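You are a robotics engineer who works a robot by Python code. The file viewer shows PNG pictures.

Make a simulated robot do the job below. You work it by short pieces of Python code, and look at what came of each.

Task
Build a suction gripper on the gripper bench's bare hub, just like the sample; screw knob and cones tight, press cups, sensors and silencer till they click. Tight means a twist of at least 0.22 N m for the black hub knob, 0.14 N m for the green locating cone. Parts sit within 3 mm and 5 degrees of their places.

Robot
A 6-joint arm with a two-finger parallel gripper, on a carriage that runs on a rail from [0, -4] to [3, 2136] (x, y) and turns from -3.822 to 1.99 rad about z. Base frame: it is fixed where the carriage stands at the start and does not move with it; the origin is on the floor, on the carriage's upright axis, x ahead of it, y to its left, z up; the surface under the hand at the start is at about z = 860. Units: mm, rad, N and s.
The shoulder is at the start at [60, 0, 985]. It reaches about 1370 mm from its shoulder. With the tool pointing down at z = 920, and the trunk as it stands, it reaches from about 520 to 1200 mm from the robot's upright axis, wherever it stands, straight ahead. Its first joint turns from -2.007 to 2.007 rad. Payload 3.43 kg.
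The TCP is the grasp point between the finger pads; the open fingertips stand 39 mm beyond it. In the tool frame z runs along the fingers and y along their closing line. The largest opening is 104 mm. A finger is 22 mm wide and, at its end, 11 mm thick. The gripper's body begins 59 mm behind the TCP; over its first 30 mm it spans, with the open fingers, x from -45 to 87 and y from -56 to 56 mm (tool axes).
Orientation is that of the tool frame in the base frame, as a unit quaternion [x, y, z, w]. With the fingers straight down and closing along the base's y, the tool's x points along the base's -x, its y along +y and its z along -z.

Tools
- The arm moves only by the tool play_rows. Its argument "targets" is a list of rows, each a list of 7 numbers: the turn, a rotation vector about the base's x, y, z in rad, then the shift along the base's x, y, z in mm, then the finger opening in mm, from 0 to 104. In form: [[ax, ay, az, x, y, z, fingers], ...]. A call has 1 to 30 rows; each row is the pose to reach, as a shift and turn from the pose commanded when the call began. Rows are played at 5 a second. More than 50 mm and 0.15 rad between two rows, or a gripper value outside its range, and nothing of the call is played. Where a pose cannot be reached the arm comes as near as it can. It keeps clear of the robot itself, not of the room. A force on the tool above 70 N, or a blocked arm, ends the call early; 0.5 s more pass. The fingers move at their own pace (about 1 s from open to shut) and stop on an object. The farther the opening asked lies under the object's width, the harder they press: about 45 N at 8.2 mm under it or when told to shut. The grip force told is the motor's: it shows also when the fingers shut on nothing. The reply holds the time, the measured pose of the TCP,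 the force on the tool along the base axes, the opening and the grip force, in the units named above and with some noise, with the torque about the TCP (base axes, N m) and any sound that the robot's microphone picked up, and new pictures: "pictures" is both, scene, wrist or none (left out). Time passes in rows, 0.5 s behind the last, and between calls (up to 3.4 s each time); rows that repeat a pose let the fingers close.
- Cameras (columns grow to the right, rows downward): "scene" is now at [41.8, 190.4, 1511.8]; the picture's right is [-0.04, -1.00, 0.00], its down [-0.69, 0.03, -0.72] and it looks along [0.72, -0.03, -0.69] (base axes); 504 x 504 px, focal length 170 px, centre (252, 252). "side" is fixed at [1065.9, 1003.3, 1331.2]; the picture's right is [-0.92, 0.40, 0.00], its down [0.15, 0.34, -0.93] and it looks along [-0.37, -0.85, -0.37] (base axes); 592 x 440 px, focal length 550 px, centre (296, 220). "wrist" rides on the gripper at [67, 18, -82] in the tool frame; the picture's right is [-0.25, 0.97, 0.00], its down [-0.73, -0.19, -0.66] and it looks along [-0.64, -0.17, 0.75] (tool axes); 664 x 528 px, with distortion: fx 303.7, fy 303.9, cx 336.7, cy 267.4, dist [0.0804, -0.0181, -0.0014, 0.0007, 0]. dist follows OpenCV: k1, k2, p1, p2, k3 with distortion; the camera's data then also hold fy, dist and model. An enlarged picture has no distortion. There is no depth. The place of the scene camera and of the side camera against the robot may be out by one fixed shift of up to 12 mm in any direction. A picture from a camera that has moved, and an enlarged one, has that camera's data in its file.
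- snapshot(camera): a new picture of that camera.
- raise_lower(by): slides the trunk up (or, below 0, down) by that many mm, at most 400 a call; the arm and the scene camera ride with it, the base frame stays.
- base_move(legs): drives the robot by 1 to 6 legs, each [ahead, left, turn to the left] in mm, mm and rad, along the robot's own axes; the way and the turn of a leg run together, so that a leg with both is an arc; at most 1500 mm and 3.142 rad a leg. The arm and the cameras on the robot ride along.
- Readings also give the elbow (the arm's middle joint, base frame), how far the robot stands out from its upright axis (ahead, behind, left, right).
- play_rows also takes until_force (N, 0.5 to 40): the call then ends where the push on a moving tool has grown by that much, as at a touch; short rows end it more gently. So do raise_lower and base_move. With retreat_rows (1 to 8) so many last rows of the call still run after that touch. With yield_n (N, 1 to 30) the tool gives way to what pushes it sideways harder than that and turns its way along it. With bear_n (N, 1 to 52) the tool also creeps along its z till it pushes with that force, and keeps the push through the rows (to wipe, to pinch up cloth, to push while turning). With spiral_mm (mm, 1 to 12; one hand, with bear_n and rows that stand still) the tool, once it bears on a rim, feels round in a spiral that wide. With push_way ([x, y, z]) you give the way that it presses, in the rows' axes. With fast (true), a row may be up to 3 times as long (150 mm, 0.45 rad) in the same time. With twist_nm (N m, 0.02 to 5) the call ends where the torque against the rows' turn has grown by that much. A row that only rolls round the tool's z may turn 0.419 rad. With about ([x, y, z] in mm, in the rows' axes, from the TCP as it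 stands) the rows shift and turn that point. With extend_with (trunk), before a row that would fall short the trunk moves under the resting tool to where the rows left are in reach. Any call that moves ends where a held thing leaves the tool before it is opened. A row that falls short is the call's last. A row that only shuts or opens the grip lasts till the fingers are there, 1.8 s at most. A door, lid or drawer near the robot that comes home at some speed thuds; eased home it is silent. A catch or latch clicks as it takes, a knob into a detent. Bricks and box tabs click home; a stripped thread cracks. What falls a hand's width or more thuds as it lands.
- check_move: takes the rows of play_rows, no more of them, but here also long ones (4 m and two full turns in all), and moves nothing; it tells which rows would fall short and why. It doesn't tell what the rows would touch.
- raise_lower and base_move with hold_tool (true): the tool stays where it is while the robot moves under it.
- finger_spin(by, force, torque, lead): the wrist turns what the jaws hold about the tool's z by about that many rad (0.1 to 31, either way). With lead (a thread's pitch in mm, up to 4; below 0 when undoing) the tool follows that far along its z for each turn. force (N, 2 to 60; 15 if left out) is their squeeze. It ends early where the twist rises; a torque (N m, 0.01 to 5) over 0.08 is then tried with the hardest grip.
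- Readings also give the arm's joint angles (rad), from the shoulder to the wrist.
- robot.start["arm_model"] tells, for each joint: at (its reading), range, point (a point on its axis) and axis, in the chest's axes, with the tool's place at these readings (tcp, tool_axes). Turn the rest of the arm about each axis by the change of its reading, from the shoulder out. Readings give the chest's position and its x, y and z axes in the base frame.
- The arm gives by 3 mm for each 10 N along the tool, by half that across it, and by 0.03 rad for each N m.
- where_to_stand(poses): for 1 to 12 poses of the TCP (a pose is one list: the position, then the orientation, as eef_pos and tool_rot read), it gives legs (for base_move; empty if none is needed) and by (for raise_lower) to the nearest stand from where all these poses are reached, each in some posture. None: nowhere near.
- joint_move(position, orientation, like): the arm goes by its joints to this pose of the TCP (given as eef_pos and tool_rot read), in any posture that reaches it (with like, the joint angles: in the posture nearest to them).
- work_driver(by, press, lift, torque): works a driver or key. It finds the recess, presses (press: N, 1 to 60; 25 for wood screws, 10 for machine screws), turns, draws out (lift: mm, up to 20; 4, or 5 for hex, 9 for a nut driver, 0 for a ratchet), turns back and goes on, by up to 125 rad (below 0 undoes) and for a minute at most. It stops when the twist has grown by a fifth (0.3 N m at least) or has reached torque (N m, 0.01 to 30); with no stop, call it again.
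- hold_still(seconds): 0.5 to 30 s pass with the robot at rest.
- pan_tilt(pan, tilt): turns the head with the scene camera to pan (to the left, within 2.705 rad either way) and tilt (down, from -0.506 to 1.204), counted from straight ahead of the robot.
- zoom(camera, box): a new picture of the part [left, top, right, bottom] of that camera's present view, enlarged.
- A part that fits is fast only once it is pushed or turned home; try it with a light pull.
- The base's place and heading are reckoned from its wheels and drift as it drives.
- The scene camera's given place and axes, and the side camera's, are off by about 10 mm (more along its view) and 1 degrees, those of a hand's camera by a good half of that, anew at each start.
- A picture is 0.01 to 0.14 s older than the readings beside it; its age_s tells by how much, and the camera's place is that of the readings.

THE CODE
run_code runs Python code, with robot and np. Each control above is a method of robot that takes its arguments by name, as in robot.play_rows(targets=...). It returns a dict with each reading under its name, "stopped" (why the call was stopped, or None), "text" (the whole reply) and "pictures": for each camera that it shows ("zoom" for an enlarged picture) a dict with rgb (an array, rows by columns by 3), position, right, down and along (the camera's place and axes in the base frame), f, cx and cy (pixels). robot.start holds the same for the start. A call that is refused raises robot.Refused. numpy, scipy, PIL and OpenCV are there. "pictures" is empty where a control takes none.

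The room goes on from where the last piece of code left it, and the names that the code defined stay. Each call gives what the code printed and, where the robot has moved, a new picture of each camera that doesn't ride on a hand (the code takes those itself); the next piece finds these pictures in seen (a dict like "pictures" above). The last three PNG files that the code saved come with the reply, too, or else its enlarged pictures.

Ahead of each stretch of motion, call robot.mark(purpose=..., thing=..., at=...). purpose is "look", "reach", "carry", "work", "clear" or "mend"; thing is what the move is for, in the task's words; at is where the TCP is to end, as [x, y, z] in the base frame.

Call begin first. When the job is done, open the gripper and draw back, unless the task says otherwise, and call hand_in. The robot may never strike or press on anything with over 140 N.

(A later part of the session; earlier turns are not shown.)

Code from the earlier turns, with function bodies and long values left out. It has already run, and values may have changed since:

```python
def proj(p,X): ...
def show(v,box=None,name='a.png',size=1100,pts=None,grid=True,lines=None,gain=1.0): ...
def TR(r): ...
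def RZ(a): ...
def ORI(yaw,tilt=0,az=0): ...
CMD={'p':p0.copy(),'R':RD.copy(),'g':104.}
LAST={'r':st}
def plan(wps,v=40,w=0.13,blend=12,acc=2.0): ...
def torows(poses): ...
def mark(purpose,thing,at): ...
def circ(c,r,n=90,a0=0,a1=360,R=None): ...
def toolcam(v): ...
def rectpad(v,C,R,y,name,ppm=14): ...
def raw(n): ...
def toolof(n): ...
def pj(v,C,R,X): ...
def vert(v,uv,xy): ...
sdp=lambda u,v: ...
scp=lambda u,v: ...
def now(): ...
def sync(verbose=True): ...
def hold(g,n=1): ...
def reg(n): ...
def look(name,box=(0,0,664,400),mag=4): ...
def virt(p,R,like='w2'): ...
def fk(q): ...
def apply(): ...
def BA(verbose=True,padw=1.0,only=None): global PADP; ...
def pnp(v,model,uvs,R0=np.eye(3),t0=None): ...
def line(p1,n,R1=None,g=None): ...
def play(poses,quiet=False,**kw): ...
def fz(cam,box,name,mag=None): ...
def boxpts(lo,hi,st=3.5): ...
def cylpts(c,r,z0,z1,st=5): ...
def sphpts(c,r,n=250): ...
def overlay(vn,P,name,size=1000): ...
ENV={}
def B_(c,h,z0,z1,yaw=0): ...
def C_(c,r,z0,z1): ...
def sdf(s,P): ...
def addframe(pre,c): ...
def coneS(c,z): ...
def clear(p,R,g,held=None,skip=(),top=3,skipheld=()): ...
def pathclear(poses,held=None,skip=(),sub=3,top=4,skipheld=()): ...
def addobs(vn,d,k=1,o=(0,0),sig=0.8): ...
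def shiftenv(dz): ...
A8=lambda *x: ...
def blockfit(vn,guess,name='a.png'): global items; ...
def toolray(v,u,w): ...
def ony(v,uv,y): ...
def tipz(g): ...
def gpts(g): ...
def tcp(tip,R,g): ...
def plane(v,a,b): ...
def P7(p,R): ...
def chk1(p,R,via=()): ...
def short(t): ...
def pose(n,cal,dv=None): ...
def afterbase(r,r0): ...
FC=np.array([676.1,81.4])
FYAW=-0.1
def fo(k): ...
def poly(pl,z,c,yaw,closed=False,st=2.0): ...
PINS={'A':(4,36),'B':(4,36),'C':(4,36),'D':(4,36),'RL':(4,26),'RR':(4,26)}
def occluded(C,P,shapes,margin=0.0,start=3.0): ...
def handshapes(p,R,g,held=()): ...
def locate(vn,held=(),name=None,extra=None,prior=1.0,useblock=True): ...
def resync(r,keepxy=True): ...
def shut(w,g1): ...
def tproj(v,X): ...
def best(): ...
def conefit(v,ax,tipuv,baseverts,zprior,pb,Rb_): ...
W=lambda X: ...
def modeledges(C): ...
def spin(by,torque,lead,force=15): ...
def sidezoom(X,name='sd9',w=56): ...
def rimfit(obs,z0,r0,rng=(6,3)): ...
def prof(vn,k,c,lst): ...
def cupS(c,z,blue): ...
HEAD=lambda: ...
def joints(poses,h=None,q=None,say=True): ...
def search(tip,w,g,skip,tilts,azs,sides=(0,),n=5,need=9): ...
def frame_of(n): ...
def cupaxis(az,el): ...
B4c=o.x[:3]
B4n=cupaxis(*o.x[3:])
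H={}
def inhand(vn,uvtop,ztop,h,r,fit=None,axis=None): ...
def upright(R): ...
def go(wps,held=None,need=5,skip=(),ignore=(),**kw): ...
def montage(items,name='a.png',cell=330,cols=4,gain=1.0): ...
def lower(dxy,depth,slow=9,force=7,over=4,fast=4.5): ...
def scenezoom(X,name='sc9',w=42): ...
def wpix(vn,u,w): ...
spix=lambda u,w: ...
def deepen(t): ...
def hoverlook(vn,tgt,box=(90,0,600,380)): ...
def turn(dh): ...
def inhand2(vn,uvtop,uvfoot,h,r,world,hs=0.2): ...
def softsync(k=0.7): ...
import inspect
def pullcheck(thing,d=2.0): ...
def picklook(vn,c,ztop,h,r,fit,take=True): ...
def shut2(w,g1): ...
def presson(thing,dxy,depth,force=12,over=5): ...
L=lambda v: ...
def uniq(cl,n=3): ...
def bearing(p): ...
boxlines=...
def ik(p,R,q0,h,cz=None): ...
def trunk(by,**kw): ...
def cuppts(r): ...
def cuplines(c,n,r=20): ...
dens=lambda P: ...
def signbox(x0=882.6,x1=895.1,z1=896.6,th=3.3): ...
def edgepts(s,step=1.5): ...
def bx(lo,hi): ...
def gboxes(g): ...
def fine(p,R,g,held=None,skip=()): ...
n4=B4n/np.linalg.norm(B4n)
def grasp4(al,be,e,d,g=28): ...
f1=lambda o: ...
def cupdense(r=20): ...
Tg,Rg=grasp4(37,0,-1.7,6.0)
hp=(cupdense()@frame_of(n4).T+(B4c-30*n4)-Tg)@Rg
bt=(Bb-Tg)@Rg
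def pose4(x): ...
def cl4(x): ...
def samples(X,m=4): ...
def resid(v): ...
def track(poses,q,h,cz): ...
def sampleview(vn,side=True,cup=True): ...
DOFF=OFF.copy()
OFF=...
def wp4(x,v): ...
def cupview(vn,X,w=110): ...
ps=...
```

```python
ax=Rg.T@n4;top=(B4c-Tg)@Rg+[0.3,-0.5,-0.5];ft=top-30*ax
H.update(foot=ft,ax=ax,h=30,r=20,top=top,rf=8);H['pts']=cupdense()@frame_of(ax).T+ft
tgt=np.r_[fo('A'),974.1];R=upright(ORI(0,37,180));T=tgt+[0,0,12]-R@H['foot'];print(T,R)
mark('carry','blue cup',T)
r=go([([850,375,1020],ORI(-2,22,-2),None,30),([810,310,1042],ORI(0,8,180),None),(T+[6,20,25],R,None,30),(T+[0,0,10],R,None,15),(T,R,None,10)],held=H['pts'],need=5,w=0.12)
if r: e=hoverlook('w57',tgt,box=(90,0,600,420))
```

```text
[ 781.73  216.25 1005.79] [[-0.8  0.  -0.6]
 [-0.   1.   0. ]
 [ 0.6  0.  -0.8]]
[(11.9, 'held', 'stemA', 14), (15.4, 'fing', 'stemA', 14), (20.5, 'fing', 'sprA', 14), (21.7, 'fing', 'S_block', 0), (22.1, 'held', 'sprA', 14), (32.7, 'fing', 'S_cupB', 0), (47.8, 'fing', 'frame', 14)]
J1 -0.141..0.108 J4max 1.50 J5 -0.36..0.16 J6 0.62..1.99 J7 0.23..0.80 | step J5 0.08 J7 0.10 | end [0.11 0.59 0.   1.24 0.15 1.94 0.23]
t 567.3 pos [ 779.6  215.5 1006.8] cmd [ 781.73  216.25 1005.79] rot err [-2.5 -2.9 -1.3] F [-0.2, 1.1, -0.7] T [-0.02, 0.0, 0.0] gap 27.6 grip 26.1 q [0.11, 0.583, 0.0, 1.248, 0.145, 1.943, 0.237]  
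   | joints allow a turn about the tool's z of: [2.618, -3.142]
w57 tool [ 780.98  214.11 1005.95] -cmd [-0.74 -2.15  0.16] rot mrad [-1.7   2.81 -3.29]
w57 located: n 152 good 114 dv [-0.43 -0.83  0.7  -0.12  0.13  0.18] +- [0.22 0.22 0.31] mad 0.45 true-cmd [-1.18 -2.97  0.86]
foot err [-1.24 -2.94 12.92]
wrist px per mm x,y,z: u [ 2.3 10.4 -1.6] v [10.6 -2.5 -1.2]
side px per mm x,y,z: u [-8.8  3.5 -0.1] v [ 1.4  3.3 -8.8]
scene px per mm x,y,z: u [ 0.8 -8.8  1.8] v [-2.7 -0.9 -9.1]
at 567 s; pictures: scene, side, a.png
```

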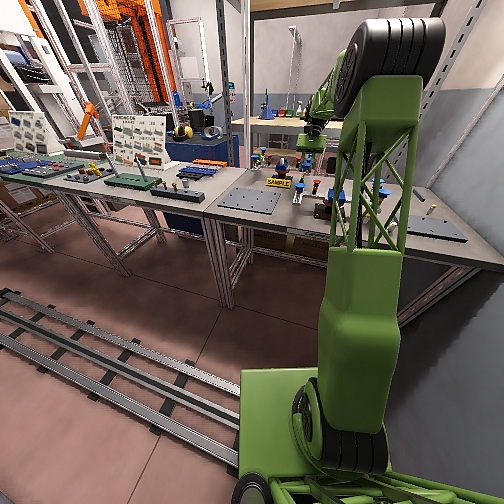

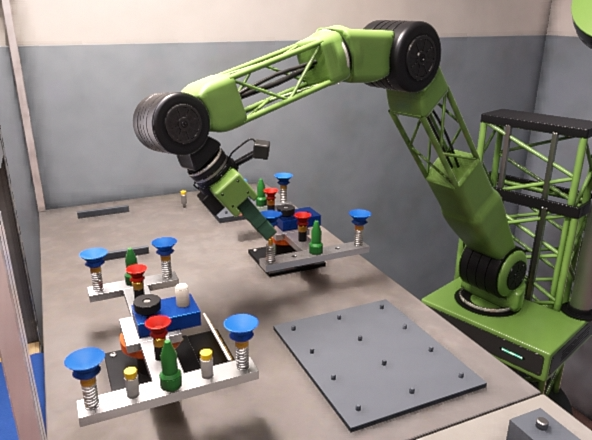

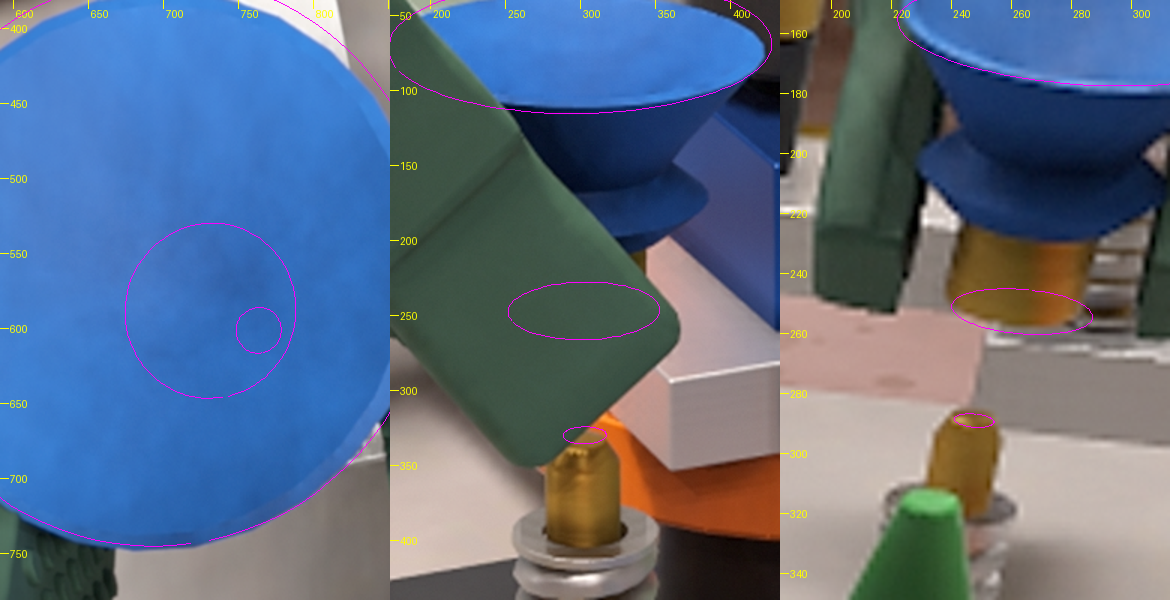

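```python
p,R=H['pose'];top=p+R@H['top'];nn=R@H['ax'];print(top,nn)
s=sidezoom(tgt+[0,0,22],'sd9',62);c_=scenezoom(tgt+[0,0,22],'sc9',28)
def ov(top,nn):
    LL=cuplines(top,nn)+[circ(tgt,2.3),circ(tgt-[0,0,4],4)]
    show('sd9',name='a.png',size=1100,lines=[proj(s,x) for x in LL],gain=1.5);show('sc9',name='b.png',size=1000,lines=[proj(c_,x) for x in LL],gain=1.5)
ov(top,nn)
for nm,q,k in(('side',s,1100/592),('scene',c_,1000/504)):
    J=np.array([proj(q,top+e)[0]-proj(q,top)[0] for e in np.eye(3)]).T*k;print(nm,J.round(1),[ (proj(q,top-h*nn)[0]*k).round(1) for h in(0,16.3,21,30)],(proj(q,tgt)[0]*k).round(1))
```

```text
[ 759.79  212.87 1017.02] [0. 0. 1.]
side [[-10.1   4.   -0.1]
 [  1.5   3.5 -10.2]] [array([556.3, 278.5]), array([558.7, 442.7]), array([559.4, 489.6]), array([560.7, 579. ])] [561.7 719.8]
scene [[ 0.6 -8.   1.7]
 [-2.2 -0.7 -8.5]] [array([580.6, 350.9]), array([553.3, 486.5]), array([545.6, 524.9]), array([530.9, 597.3])] [488.7 693.6]
at 567 s; pictures: a.png, b.png
```

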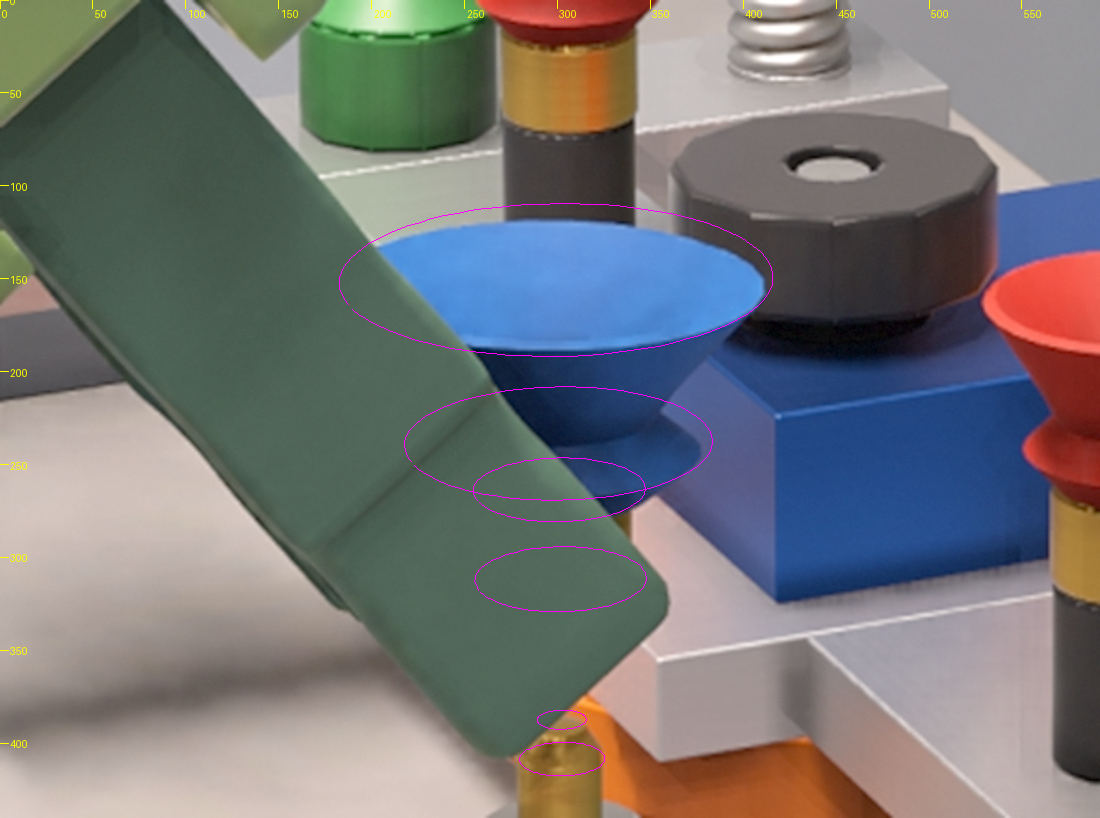

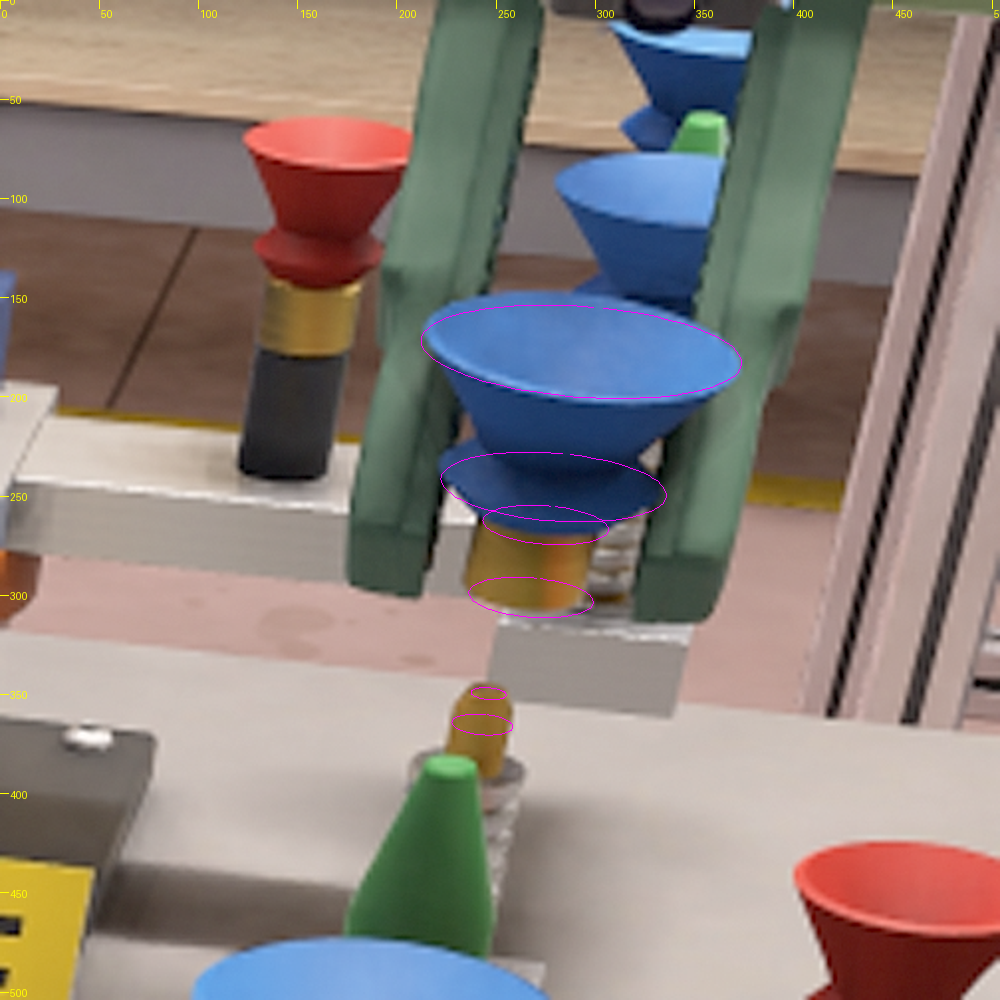

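```python
nw=np.array([-0.05,-0.023,1]);nw/=np.linalg.norm(nw);fw=np.array([761.35,213.1,987.0])
H['ax']=R.T@nw;H['foot']=R.T@(fw-p);H['top']=H['foot']+30*H['ax'];H['pts']=cupdense()@frame_of(H['ax']).T+H['foot']
err=p-CMD['p']
for da in(0,-10,-15,-20):
    R1=RZ(da)@upright(CMD['R']);T=tgt+[0,0,5]-R1@H['foot']-err*[1,0.85,1];Q=joints([(T,R1,0)],say=False);print(da,Q[-1].round(2))
    if Q[-1][5]<1.93:break
r=go([(T,R1,None,8)],held=H['pts'],need=3,w=0.09,acc=1.0)
if r: e=hoverlook('w58',tgt,box=(90,0,600,420))
```

```text
0 [0.1  0.61 0.   1.24 0.14 1.98 0.25]
-10 [0.13 0.6  0.   1.26 0.24 1.95 0.4 ]
-15 [0.15 0.59 0.   1.28 0.28 1.92 0.47]
[(4.0, 'held', 'stemA', 3), (8.1, 'fing', 'stemA', 3), (12.4, 'fing', 'sprA', 3), (14.2, 'held', 'sprA', 3), (39.0, 'fing', 'frame', 3)]
J1 0.110..0.148 J4max 1.28 J5 0.14..0.28 J6 1.92..1.94 J7 0.24..0.47 | step J5 0.05 J7 0.08 | end [0.15 0.59 0.   1.28 0.28 1.92 0.47]
t 568.6 pos [780.7 212.4 998.1] cmd [781.76 213.72 996.9 ] rot err [ 2.   1.9 -1.5] F [1.4, 0.8, -0.9] T [0.0, 0.02, 0.01] gap 27.6 grip 26.3 q [0.15, 0.585, 0.0, 1.278, 0.283, 1.923, 0.464]  
   | joints allow a turn about the tool's z of: [2.443, -3.491]
w58 tool [781.11 212.48 997.62] -cmd [-0.65 -1.24  0.72] rot mrad [2.53 4.22 3.84]
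w58 located: n 150 good 132 dv [-0.55 -0.77  0.53 -0.18  0.06  0.03] +- [0.23 0.21 0.32] mad 0.58 true-cmd [-1.2  -2.01  1.25]
foot err [-0.12  0.49  5.49]
wrist px per mm x,y,z: u [ 4.7  9.5 -1.9] v [ 9.6 -5.1 -1.6]
side px per mm x,y,z: u [-8.8  3.5 -0.1] v [ 1.5  3.4 -8.8]
scene px per mm x,y,z: u [ 0.8 -8.7  1.8] v [-2.8 -0.9 -8.9]
at 569 s; pictures: scene, side, a.png
```

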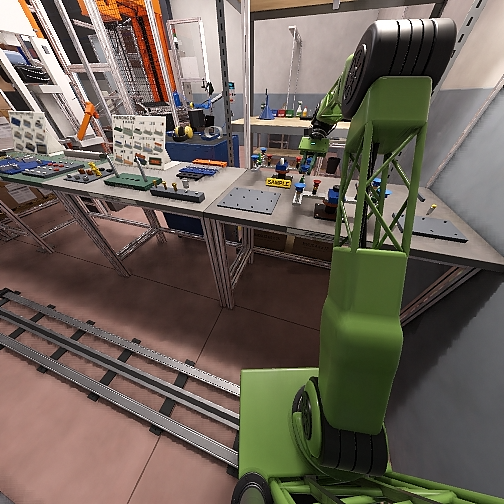

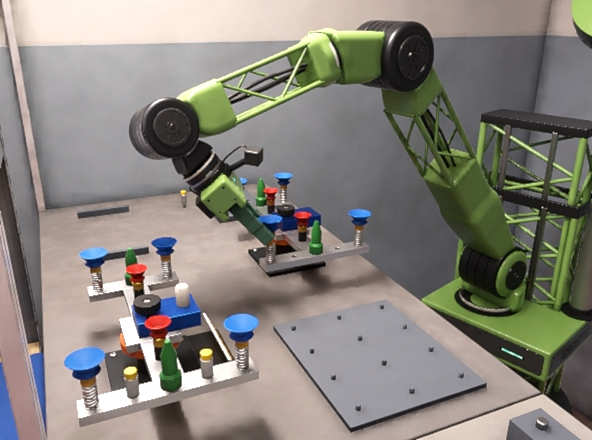

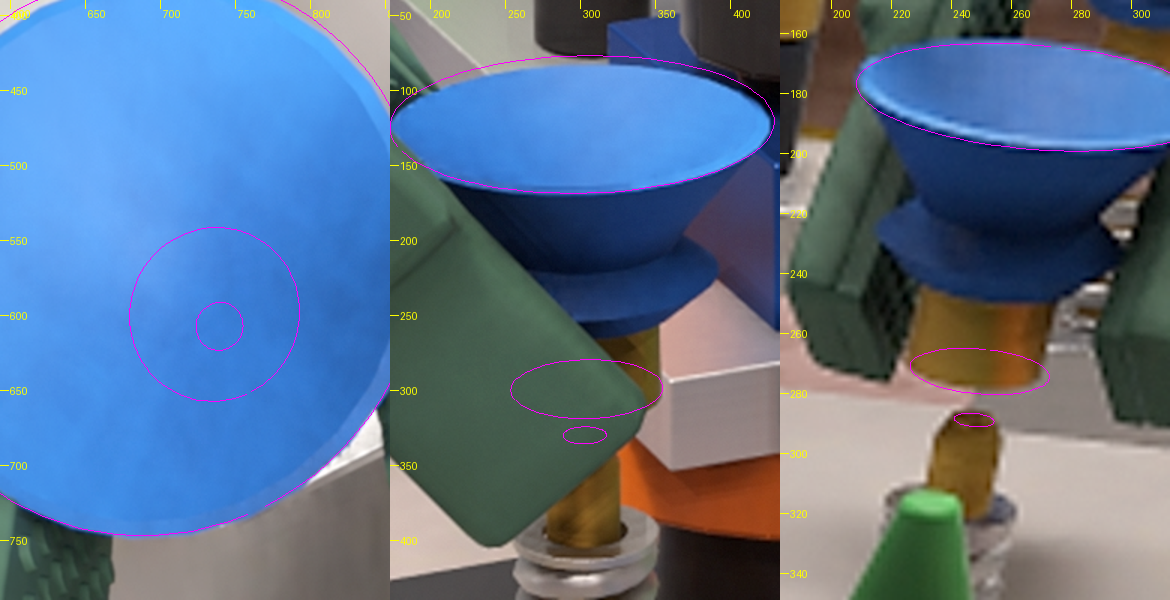

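```python
r=presson('blue cup',(0.1,-0.5),15.5,force=12)
sidezoom(np.r_[fo('A'),975]);show('sd9',name='a.png',size=600,gain=1.3)
scenezoom(np.r_[fo('A'),975],'sc9',28);show('sc9',name='b.png',size=600,gain=1.3)
```

```text
t 571.0 pos [780.3 211.7 982.5] cmd [781.86 213.22 982.5 ] rot err [-6.8  7.6  1.8] F [-0.6, -0.1, 1.1] T [-0.18, 0.05, 0.01] gap 27.6 grip 26.8 q [0.148, 0.592, 0.0, 1.299, 0.272, 1.904, 0.459] STOP stopped in row 8: the force on the tool changed by as much as was asked; the commanded pose now lies on the row's line, as far along as the tool got
   | joints allow a turn about the tool's z of: [2.443, -3.316]
   | heard: snap
   | stopped in row 8: the force on the tool changed by as much as was asked; the commanded pose now lies on the row's line, as far along as the tool got
went down 14.4 of 15.5
t 571.6 pos [780.3 211.6 982.6] cmd [781.86 213.22 984.5 ] rot err [-8.   3.3  0.1] F [-2.3, -1.3, -5.8] T [-0.36, 0.05, 0.02] gap 27.6 grip 26.2 q [0.148, 0.59, 0.0, 1.3, 0.274, 1.897, 0.461]  
   | mean force: [-2.43, -2.89, -5.1]
   | joints allow a turn about the tool's z of: [2.443, -3.316]
at 572 s; pictures: scene, side, a.png, b.png
```

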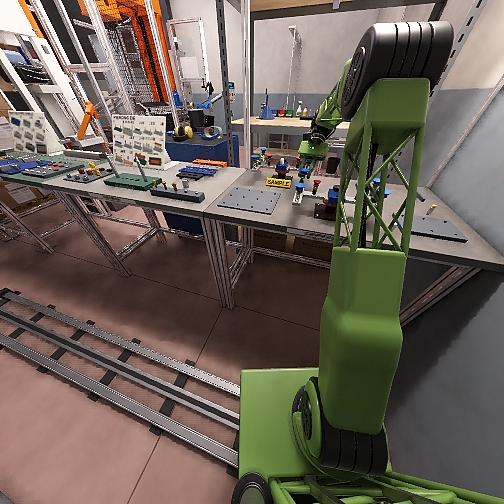

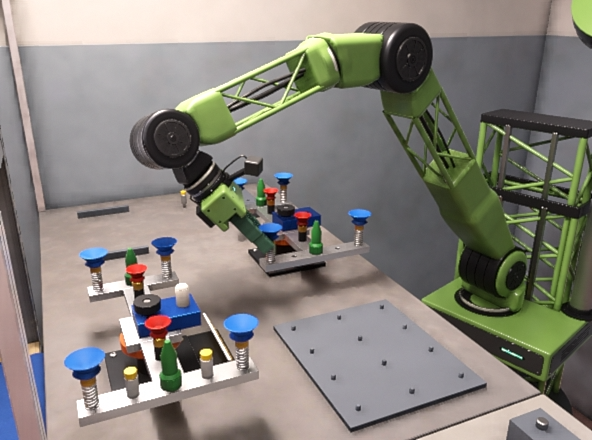

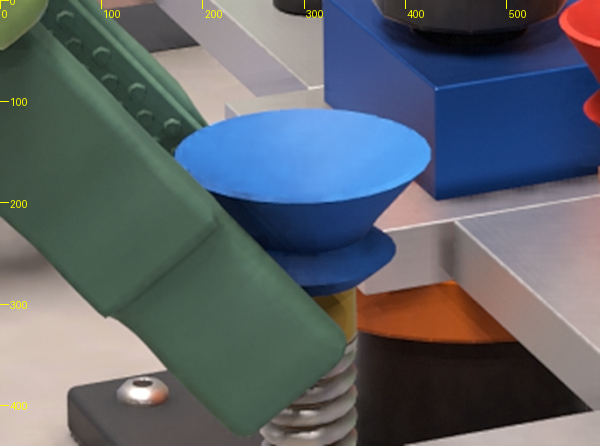

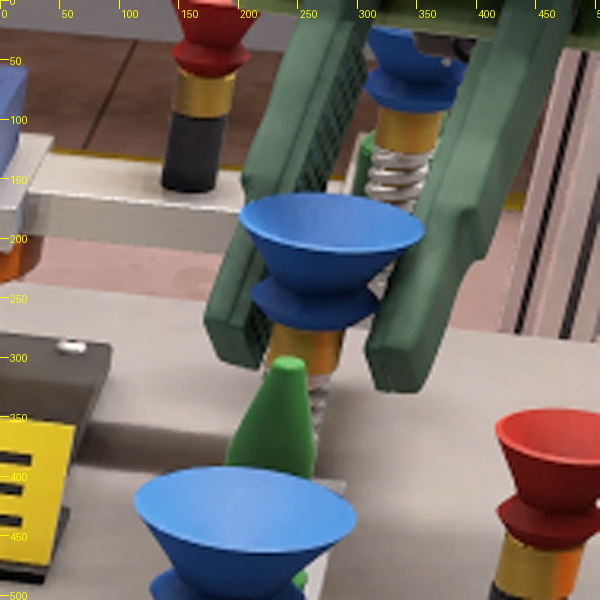

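```python
ENV['cupA']=cupS(fo('A'),964,True)
c=np.array([629.3,-43.8,860.2])
for tilt in(44,47,50,53):
    res=[]
    for az in range(-50,0,5):
        for u in(-4,-6):
            R=ORI(az,tilt,az);corner=c+RZ(az)@[u,0,0]+[0,0,13.5];T=corner-R@[11,0,tipz(14)]
            cl=uniq(sum([clear(T-d*R[:,2],R,25,skip=('sensN',),top=6) for d in (0,15,30)],[]),3);res.append((cl[0][0],az,u,cl))
    for x in sorted(res,reverse=True)[:3]:print(tilt,x)
def senslines(c): return [circ(np.array(c)+[0,0,h],r) for h,r in((0,4),(10,7),(43.4,6.5))]
b=sidezoom(np.array([942.9,474.8,950]),'sd9',56);show('sd9',name='a.png',size=700,lines=[proj(b,x) for x in senslines([942.9,474.8,923.8])])
a=scenezoom(c+[0,0,20],'sc9',42);show('sc9',name='b.png',size=700,lines=[proj(a,x) for x in senslines(c)],gain=1.3)
cf=np.array([788.9,-305.8,860.2]);a=scenezoom(cf+[0,0,20],'sc8',42);show('sc8',name='c.png',size=700,lines=[proj(a,x) for x in senslines(cf)],gain=1.3)
```

```text
44 (4.3, -30, -6, [(4.3, 'fing', 'frame'), (11.8, 'box', 'cupD'), (11.9, 'fing', 'table')])
44 (4.3, -35, -6, [(4.3, 'fing', 'frame'), (11.9, 'fing', 'table'), (12.6, 'box', 'cupD')])
44 (4.2, -25, -6, [(4.2, 'fing', 'frame'), (10.8, 'box', 'cupD'), (11.9, 'fing', 'table')])
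47 (6.3, -30, -6, [(6.3, 'fing', 'frame'), (12.0, 'fing', 'table'), (16.5, 'box', 'cupD')])
47 (6.3, -35, -6, [(6.3, 'fing', 'frame'), (12.0, 'fing', 'table'), (14.1, 'body', 'block')])
47 (6.2, -25, -6, [(6.2, 'fing', 'frame'), (12.0, 'fing', 'table'), (15.9, 'box', 'cupD')])
50 (8.3, -30, -6, [(8.3, 'fing', 'frame'), (12.1, 'fing', 'table'), (20.0, 'body', 'block')])
50 (8.2, -25, -6, [(8.2, 'fing', 'frame'), (12.1, 'fing', 'table'), (20.6, 'box', 'cupD')])
50 (8.2, -35, -6, [(8.2, 'fing', 'frame'), (12.1, 'fing', 'table'), (14.1, 'body', 'block')])
53 (10.2, -25, -6, [(10.2, 'fing', 'frame'), (12.2, 'fing', 'table'), (24.4, 'fing', 'sprD')])
53 (10.2, -30, -6, [(10.2, 'fing', 'frame'), (12.2, 'fing', 'table'), (20.0, 'body', 'block')])
53 (10.1, -20, -6, [(10.1, 'fing', 'frame'), (12.2, 'fing', 'table'), (23.8, 'fing', 'sprD')])
at 572 s; pictures: a.png, b.png, c.png
```

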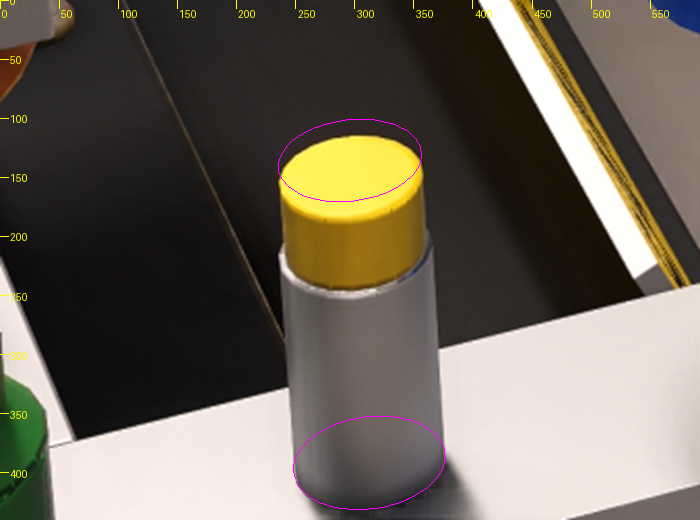

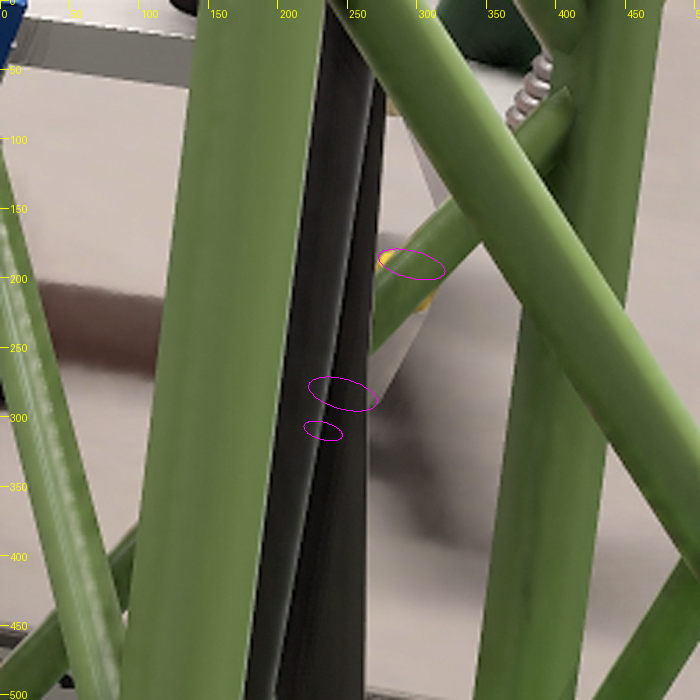

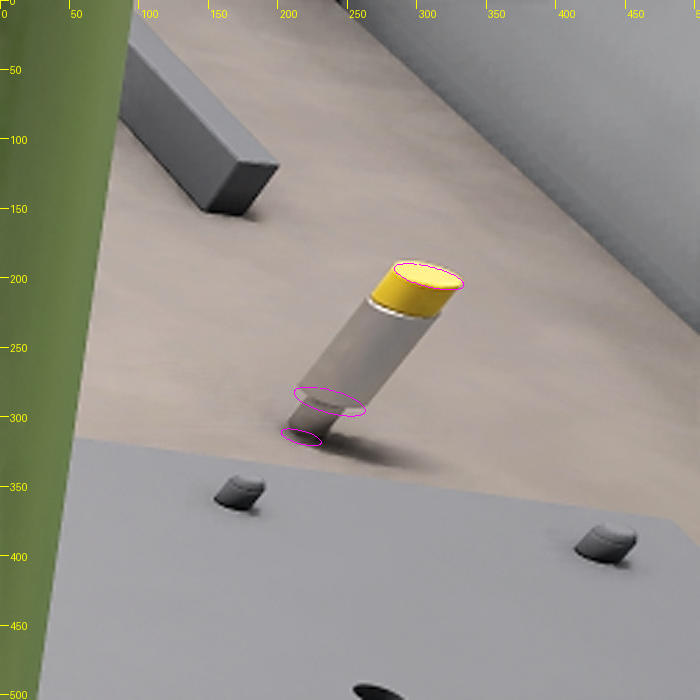

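```python
Rg=ORI(-30,52,-30);corner=c+RZ(-30)@[-6,0,0]+[0,0,15.5];Tg=corner-Rg@[11,0,tipz(14)];print(Tg,uniq(clear(Tg,Rg,25,skip=('sensN',),top=6)))
pre=Tg-60*Rg[:,2];pre2=Tg-100*Rg[:,2]
mark('clear','blue cup',CMD['p']+[30,0,35]);play(hold(40))
p0=CMD['p'].copy();z=CMD['R'][:,2];Rc=CMD['R'].copy()
mark('reach','sensor',Tg)
wps=[(p0-22*z+[8,-2,0],None,42,15),(p0-55*z+[5,-2,14],ORI(-15,33,165),42,28),([745,150,1055],ORI(-18,0,0),36),([620,60,1048],ORI(-27,36,-42),30),(pre2+[0,5,45],ORI(-30,51,-31),26),(pre2,Rg,26,25),(pre,Rg,26,18)]
r=go(wps,need=4,ignore=('cupA',))
if r:
    v=look('w59',(130,0,560,420),3);p,R=locate('w59',[],'my/loc.bmp')
    LL=boxlines(ENV['frame'][3])+[circ(c+[0,0,h],rr) for h,rr in((0,4),(12,7),(43.6,6.5))]
    show('w59',name='a.png',size=1000,lines=[proj(v,x) for x in LL],gain=1.4)
```

```text
[615.64 -35.91 897.3 ] [(8.2, 'fing', 'frame'), (14.1, 'fing', 'table'), (20.0, 'body', 'block')]
t 572.6 pos [780.4 211.4 982.6] cmd [781.86 213.22 984.5 ] rot err [-5.1  5.5  1.1] F [-1.2, -0.7, -0.5] T [-0.02, 0.02, -0.01] gap 39.9 grip 0.0 q [0.15, 0.59, 0.0, 1.3, 0.276, 1.899, 0.459]  
   | mean force: [-0.08, 0.14, -0.3]
   | joints allow a turn about the tool's z of: [2.443, -3.316]
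[(-0.9, 'fing', 'cupA', 0), (10.2, 'fing', 'sprA', 0), (13.4, 'fing', 'stemA', 0), (19.6, 'fing', 'frame', 20), (30.3, 'fing', 'sprD', 20), (34.2, 'fing', 'stemD', 20), (40.6, 'fing', 'sensN', 20)]
J1 0.081..0.194 J4max 2.45 J5 -1.74..0.28 J6 0.52..1.96 J7 0.45..2.21 | step J5 0.27 J7 0.29 | end [ 0.19 -0.    0.    2.45 -1.74  0.52  2.21]
t 577.2 pos [572.4 -13.4 934.4] cmd [574.69 -12.27 934.24] rot err [7.2 1.5 2.3] F [-0.2, 0.5, -0.3] T [0.01, 0.0, -0.01] gap 26.3 grip 0.0 q [0.201, -0.005, 0.0, 2.45, -1.742, 0.503, 2.213]  
   | joints allow a turn about the tool's z of: [0.698, -5.236]
w59 tool [573.01 -14.09 933.82] -cmd [-1.68 -1.81 -0.42] rot mrad [6.09 3.16 2.15]
w59 located: n 98 good 52 dv [ 0.09  0.08 -0.36  0.09 -0.2   0.01] +- [0.9  0.76 0.14] mad 1.34 true-cmd [-1.58 -1.74 -0.78]
at 577 s; pictures: scene, side, a.png
```

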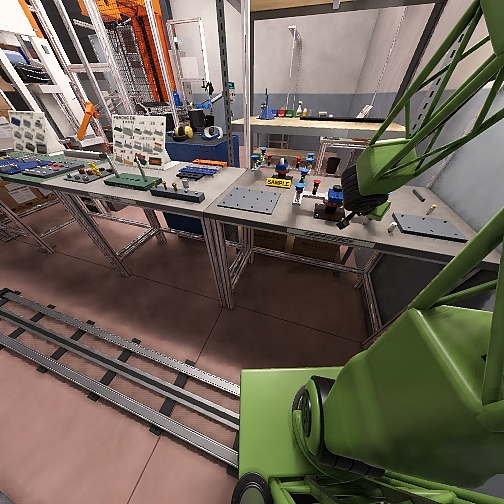

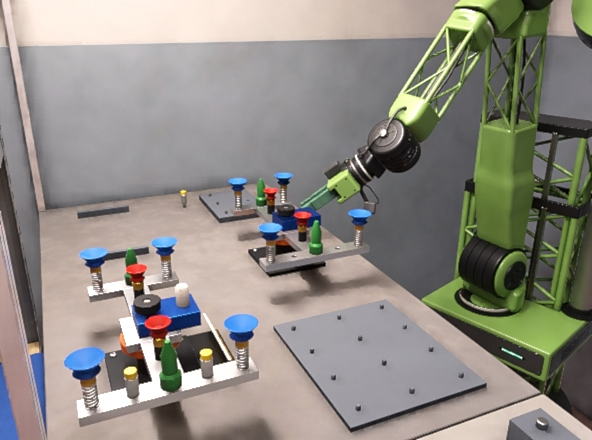

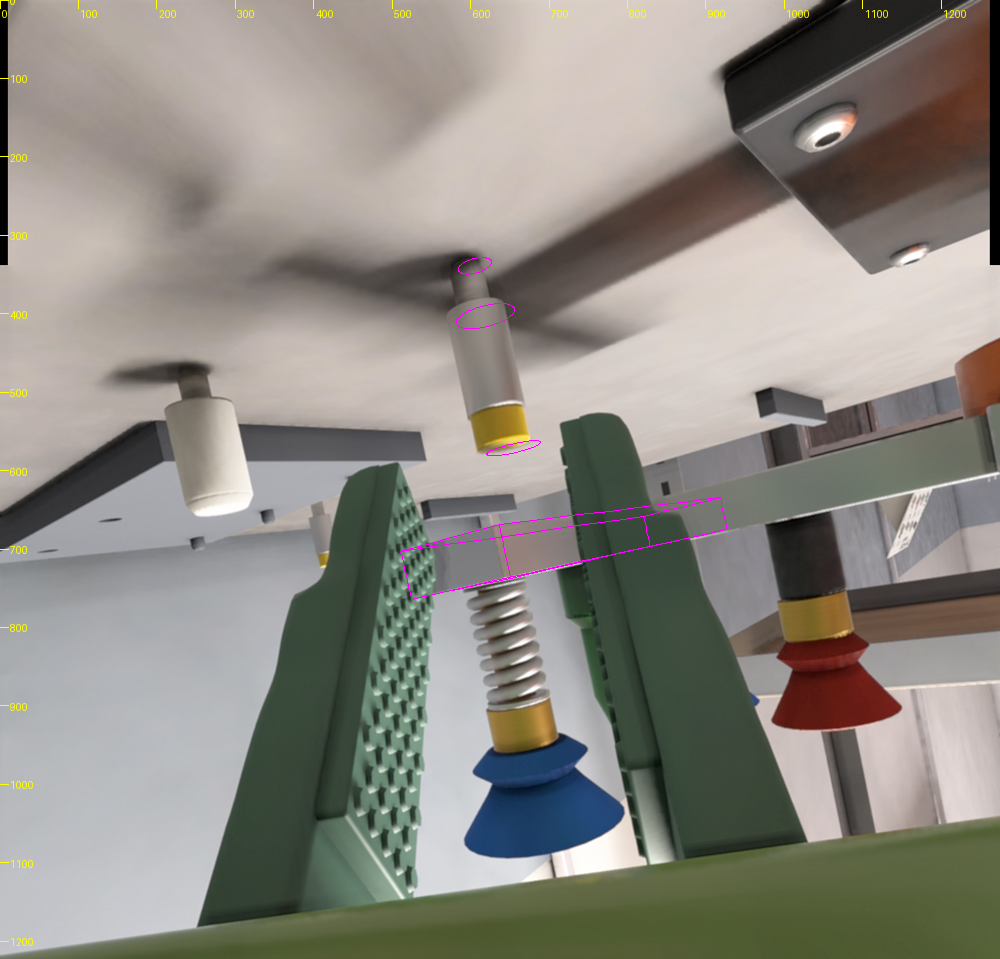

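```python
SP=((0,4),(11.5,4),(11.5,7),(35.5,7),(43.4,6.5))
def senslines(c,F=None):
    F=np.eye(3) if F is None else F
    return [circ(np.array(c)+h*F[:,2],r,R=F) for h,r in SP]
v=look('w60',(290,95,375,210),6)
c2=c+RZ(-30)@[0,-2.4,0]
show('w60',name='a.png',size=1000,lines=[proj(v,x) for x in senslines(c2)],gain=1.2)
J=np.array([proj(v,c2+e)[0]-proj(v,c2)[0] for e in RZ(-30).T]).T*1000/690;print(J.round(1),v['position'],v['rgb'].shape)
```

```text
w60 tool [573.01 -14.09 933.82] -cmd [-1.68 -1.81 -0.42] rot mrad [6.09 3.16 2.15]
[[ 2.6 15.1  3.3]
 [ 6.2 -4.3 15.5]] [486.22  52.51 932.97] (680, 664, 3)
at 577 s; pictures: a.png
```

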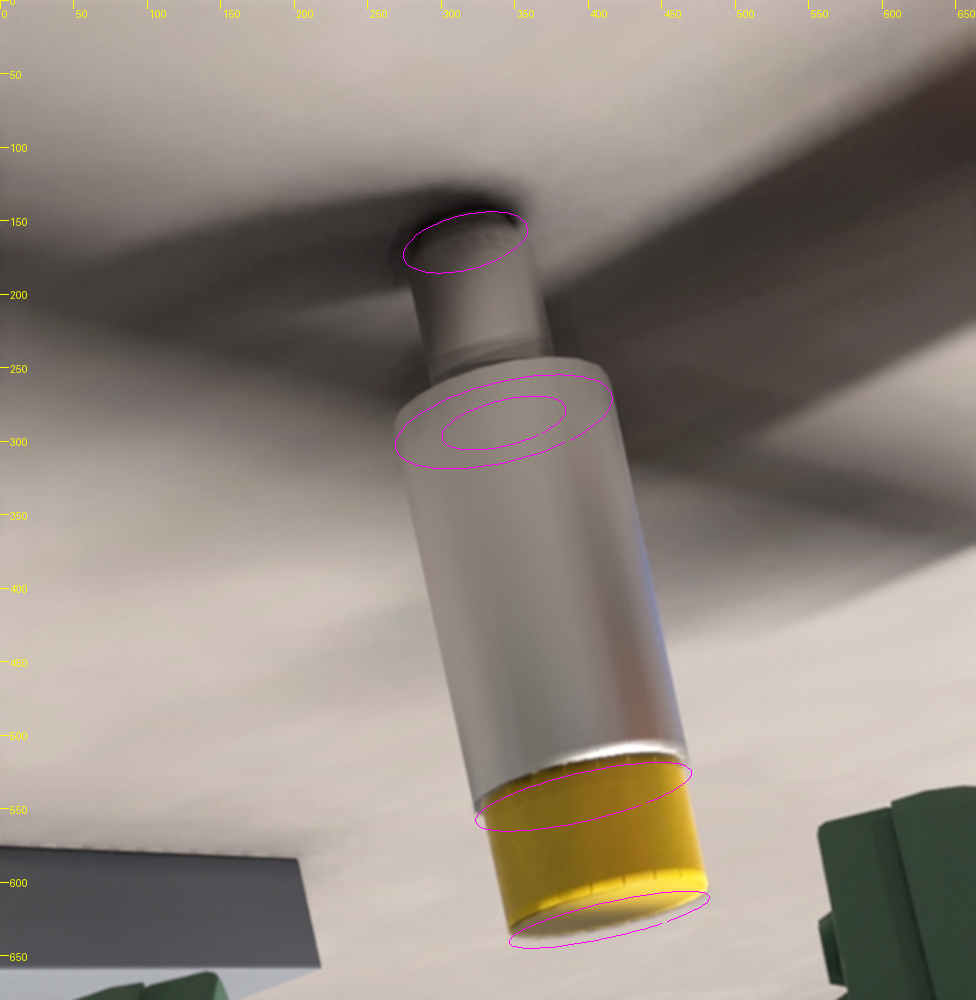

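```python
SP=((0,4),(10,4),(10,7),(34,7),(42,6.5));c=c2.copy();ENV['sensN']=[C_(c,7,860.2,902.2)]
T=c+RZ(-30)@[-5.5,0,0]+[0,0,14.2]-Rg@[11,0,tipz(14)]
print(uniq(clear(T,Rg,26,skip=('sensN',),top=6)));T=T+[1.6,1.7,0.4]
ps=plan([(T-40*Rg[:,2],Rg,26,12),(T-12*Rg[:,2],Rg,26,12),(T,Rg,26,6)],acc=1.0)
r=play(ps,until_force=5)
def sview(vn,c):
    v=look(vn,(270,130,420,360),5);pb,Rb=best();ft=(c-pb)@Rb;ax=Rb.T@[0,0,1.];print('foot',ft)
    show(vn,name='a.png',size=1000,lines=[tproj(v,x) for x in senslines(ft,frame_of(ax))],gain=1.3)
    print('px/mm',(np.array([tproj(v,ft+20*ax+e)[0]-tproj(v,ft+20*ax)[0] for e in np.eye(3)]).T*1000/max(v['rgb'].shape)).round(1));return ft,ax
ft,ax=sview('w61',c)
```

```text
[(9.8, 'fing', 'frame'), (12.7, 'fing', 'table'), (22.4, 'body', 'block')]
t 577.8 pos [577.6 -15.1 931.5] cmd [616.47 -36.54 896.4 ] rot err [7.2 1.5 2.3] F [1.2, -0.1, -0.3] T [0.01, 0.0, -0.04] gap 26.3 grip 0.0 q [0.206, 0.005, 0.0, 2.449, -1.765, 0.501, 2.232]  
   | out of reach, approached as far as the arm can: row 2 (row 2: the arm would meet the robot's body; short by 12.0 mm and 0.0 rad)
   | joints allow a turn about the tool's z of: [0.698, -5.236]
w61 tool [578.52 -16.07 930.83] -cmd [-37.95  20.47  34.43] rot mrad [6.3  2.83 2.29]
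foot [19.51 -1.82 71.21]
px/mm [[-2.3  8.5 -0.1]
 [-8.1 -2.2 -3.8]]
at 578 s; pictures: scene, side, a.png
```

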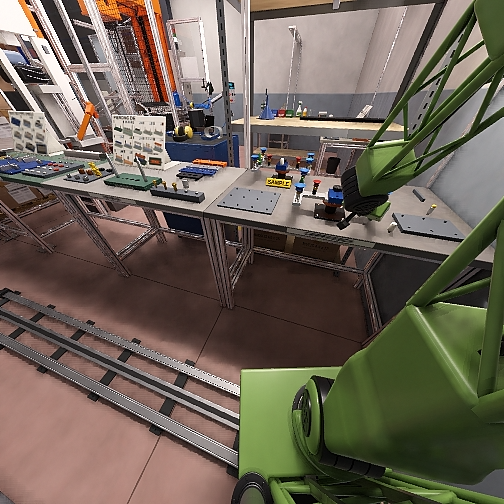

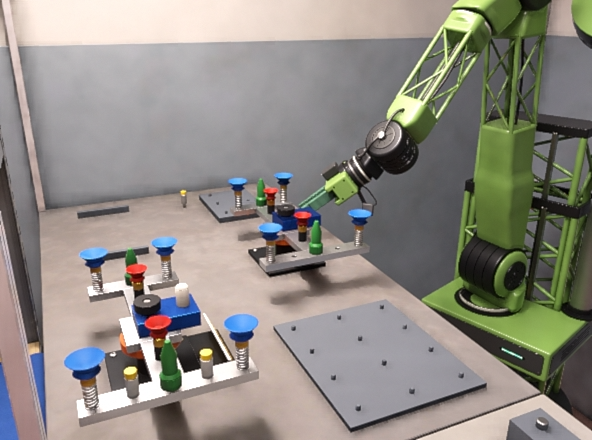

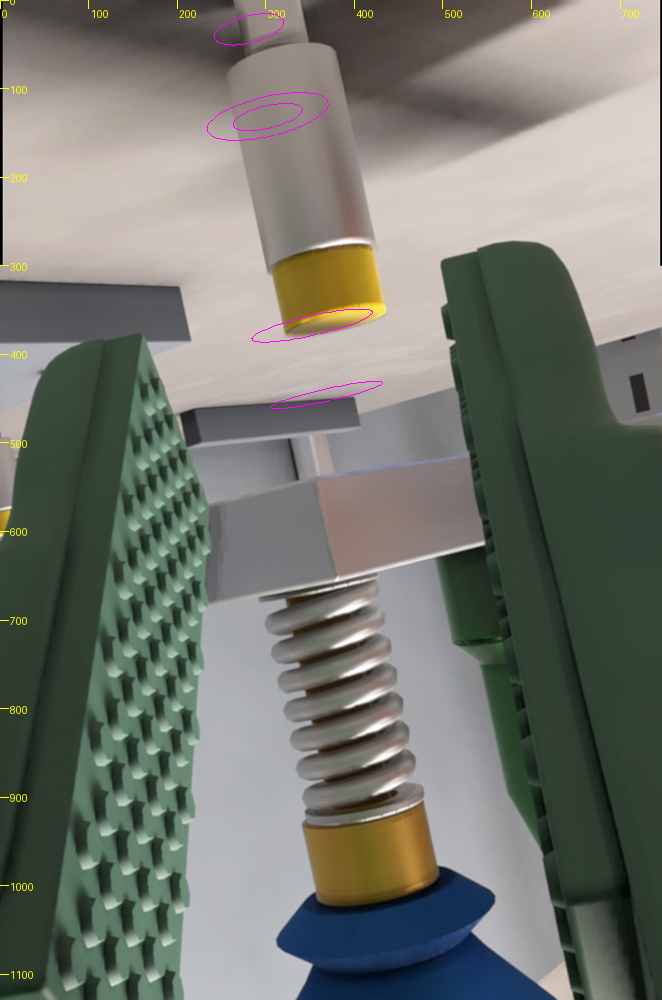

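```python
print(LAST['r']['text'])
pe,Re=TR(LAST['r']);pn,Rn_=now();CMD['p']=(pe+pn)/2+[1.6,1.7,0.4];print(CMD['p'])
def reach(poses,h,dz=0):
    Rz=RZ(np.degrees(HEAD()-h));return robot.check_move(targets=torows([(Rz@p-[0,0,dz],Rz@R,20) for p,R in poses]))['text'][:150]
for h in(0.338,0.28,0.24,0.2,0.15,0.1):
    print(h,reach([(T-40*Rg[:,2],Rg),(T-20*Rg[:,2],Rg),(T,Rg)],h))
for dz in(50,100,150,200):
    print('trunk',dz,reach([(T-40*Rg[:,2],Rg),(T-20*Rg[:,2],Rg),(T,Rg)],HEAD(),dz))
```

```text
time_s: 577.8
eef_pos: [577.6, -15.1, 931.5]
tool_rot: [0.233, 0.869, -0.11, 0.422]
contact_force: [1.2, -0.1, -0.3]
torque: [0.01, 0.0, -0.04]
finger_gap: 26.3
grasp_force: 0.0
joint angles: [0.206, 0.005, 0.0, 2.449, -1.765, 0.501, 2.232]
elbow: [106.0, 23.4, 1389.7]
out of reach, approached as far as the arm can: row 2 (row 2: the arm would meet the robot's body; short by 12.0 mm and 0.0 rad)
joints allow a turn about the tool's z of: [0.698, -5.236]
trunk travel left (down, up): [-315.0, 675.0]
robot x, y, heading: [-1.7, 4.1, 0.338]
stands out: [906.0, 266.0, 2279.0, 265.0]
chest position: [-0.0, -0.1, 700.1]
chest axes: [[0.9446, 0.3281, -0.0001], [-0.3281, 0.9446, 0.0], [0.0001, 0.0, 1.0]]
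head pan, tilt: [-0.042, 0.763]
[579.66 -13.89 931.57]
0.338 would fall short: row 1, 2, 3 (row 1: the arm would meet the robot's body; short by 17.0 mm and 0.0 rad; the last pose is in reach with the trunk move
0.28 would fall short: row 3 (row 3: the arm would meet the robot's body; short by 4.0 mm and 0.0 rad; the last pose is in reach with the trunk moved by 60
0.24 every row is in reach
0.2 every row is in reach
0.15 every row is in reach
0.1 every row is in reach
trunk 50 would fall short: row 1, 2, 3 (row 1: the arm would meet the robot's body; short by 61.0 mm and 0.0 rad; the last pose is in reach with the trunk move
trunk 100 would fall short: row 1, 2, 3 (row 1: the arm would meet the robot's body; short by 109.0 mm and 0.0 rad; the last pose is in reach with the trunk mov
trunk 150 would fall short: row 1, 2, 3 (row 1: the arm would meet the robot's body; short by 158.0 mm and 0.0 rad; the last pose is in reach with the trunk mov
trunk 200 would fall short: row 1, 2, 3 (row 1: the arm would meet the robot's body; short by 208.0 mm and 0.0 rad; the last pose is in reach with the trunk mov
at 578 s; pictures: scene, side
```

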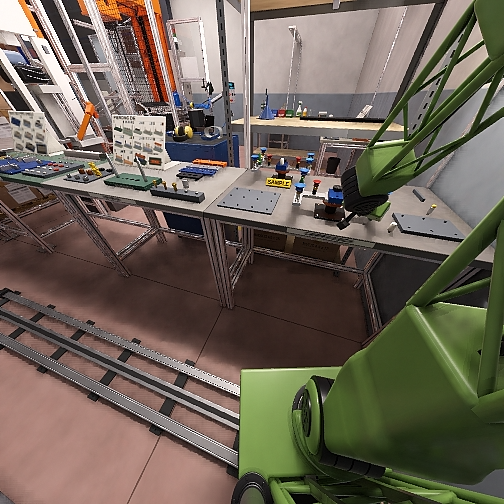

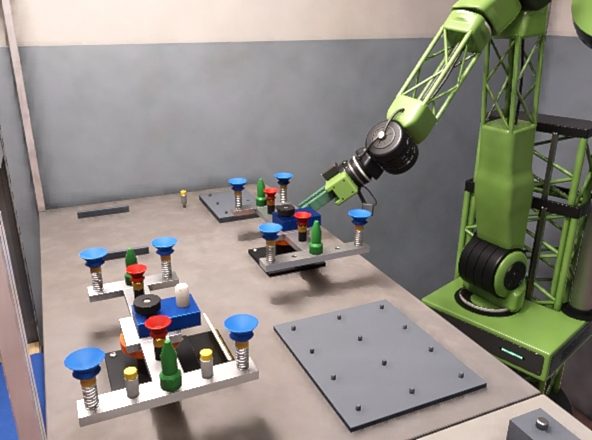

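```python
ftN=(c-(T-[1.6,1.7,0.4]))@Rg
def reach2(poses,h):
    Rz=RZ(np.degrees(HEAD()-h));return robot.check_move(targets=torows([(Rz@p,Rz@R,20) for p,R in poses]))['text'][:110]
up_=[(np.array([560,0,1000.]),Rg),(np.array([620,100,1060.]),ORI(-60,52,-60))]
for k in('s1','s2'):
    R2=ORI(-90,52,-90);P=np.r_[fo(k),923.8]-R2@ftN
    print(k,uniq(sum([clear(P+[0,0,d],R2,24,top=8) for d in(0,15)],[]),4))
    for h in(0.24,0.2,0.15):
        print('  ',h,reach2(up_+[(P+[0,20,110],R2),(P+[0,45,40],R2),(P+[0,0,15],R2),(P,R2)],h))
Rv=ORI(0)
for nm,P in(('far',[788.9,-305.8,900]),('s1',[634.4,216,965]),('s2',[718.2,216,965]),('sil',[601.9,-122.6,900]),('blk',[629,81,985])):
    print(nm,[(h,reach2([(np.array([600,0,1050.]),ORI(-30,20,-60)),(np.array(P)+[0,0,100],Rv),(np.array(P),Rv)],h)[:5]) for h in(0.2,0.1,0.0,-0.05,-0.1,-0.15,-0.2,-0.3)])
```

```text
s1 [(-0.2, 'fing', 'cupB'), (3.2, 'fing', 'frame'), (6.6, 'fing', 'coneL'), (11.7, 'fing', 'sprB')]
   0.24 would fall short: row 2, 3, 4, 5, 6 (row 2: the arm would meet the robot's body; short by 8.0 mm and 0.035 rad
   0.2 would fall short: row 2, 3, 4, 5, 6 (row 2: the arm would meet the robot's body; short by 44.0 mm and 0.192 ra
   0.15 would fall short: row 2, 3, 4, 5, 6 (row 2: the arm would meet the robot's body; short by 75.0 mm and 0.297 ra
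s2 [(-0.1, 'fing', 'cupA'), (3.2, 'fing', 'frame'), (6.6, 'fing', 'coneL'), (11.7, 'fing', 'sprA')]
   0.24 would fall short: row 2, 3, 4, 5, 6 (row 2: the arm would meet the robot's body; short by 8.0 mm and 0.035 rad
   0.2 would fall short: row 2, 3, 4, 5, 6 (row 2: the arm would meet the robot's body; short by 44.0 mm and 0.192 ra
   0.15 would fall short: row 2, 3, 4, 5, 6 (row 2: the arm would meet the robot's body; short by 75.0 mm and 0.297 ra
far [(0.2, 'would'), (0.1, 'would'), (0.0, 'would'), (-0.05, 'would'), (-0.1, 'would'), (-0.15, 'would'), (-0.2, 'would'), (-0.3, 'would')]
s1 [(0.2, 'every'), (0.1, 'would'), (0.0, 'would'), (-0.05, 'would'), (-0.1, 'would'), (-0.15, 'would'), (-0.2, 'would'), (-0.3, 'would')]
s2 [(0.2, 'every'), (0.1, 'would'), (0.0, 'would'), (-0.05, 'would'), (-0.1, 'would'), (-0.15, 'would'), (-0.2, 'would'), (-0.3, 'would')]
sil [(0.2, 'would'), (0.1, 'would'), (0.0, 'would'), (-0.05, 'every'), (-0.1, 'would'), (-0.15, 'would'), (-0.2, 'would'), (-0.3, 'would')]
blk [(0.2, 'every'), (0.1, 'every'), (0.0, 'every'), (-0.05, 'every'), (-0.1, 'would'), (-0.15, 'would'), (-0.2, 'would'), (-0.3, 'would')]
at 578 s; pictures: scene, side
```

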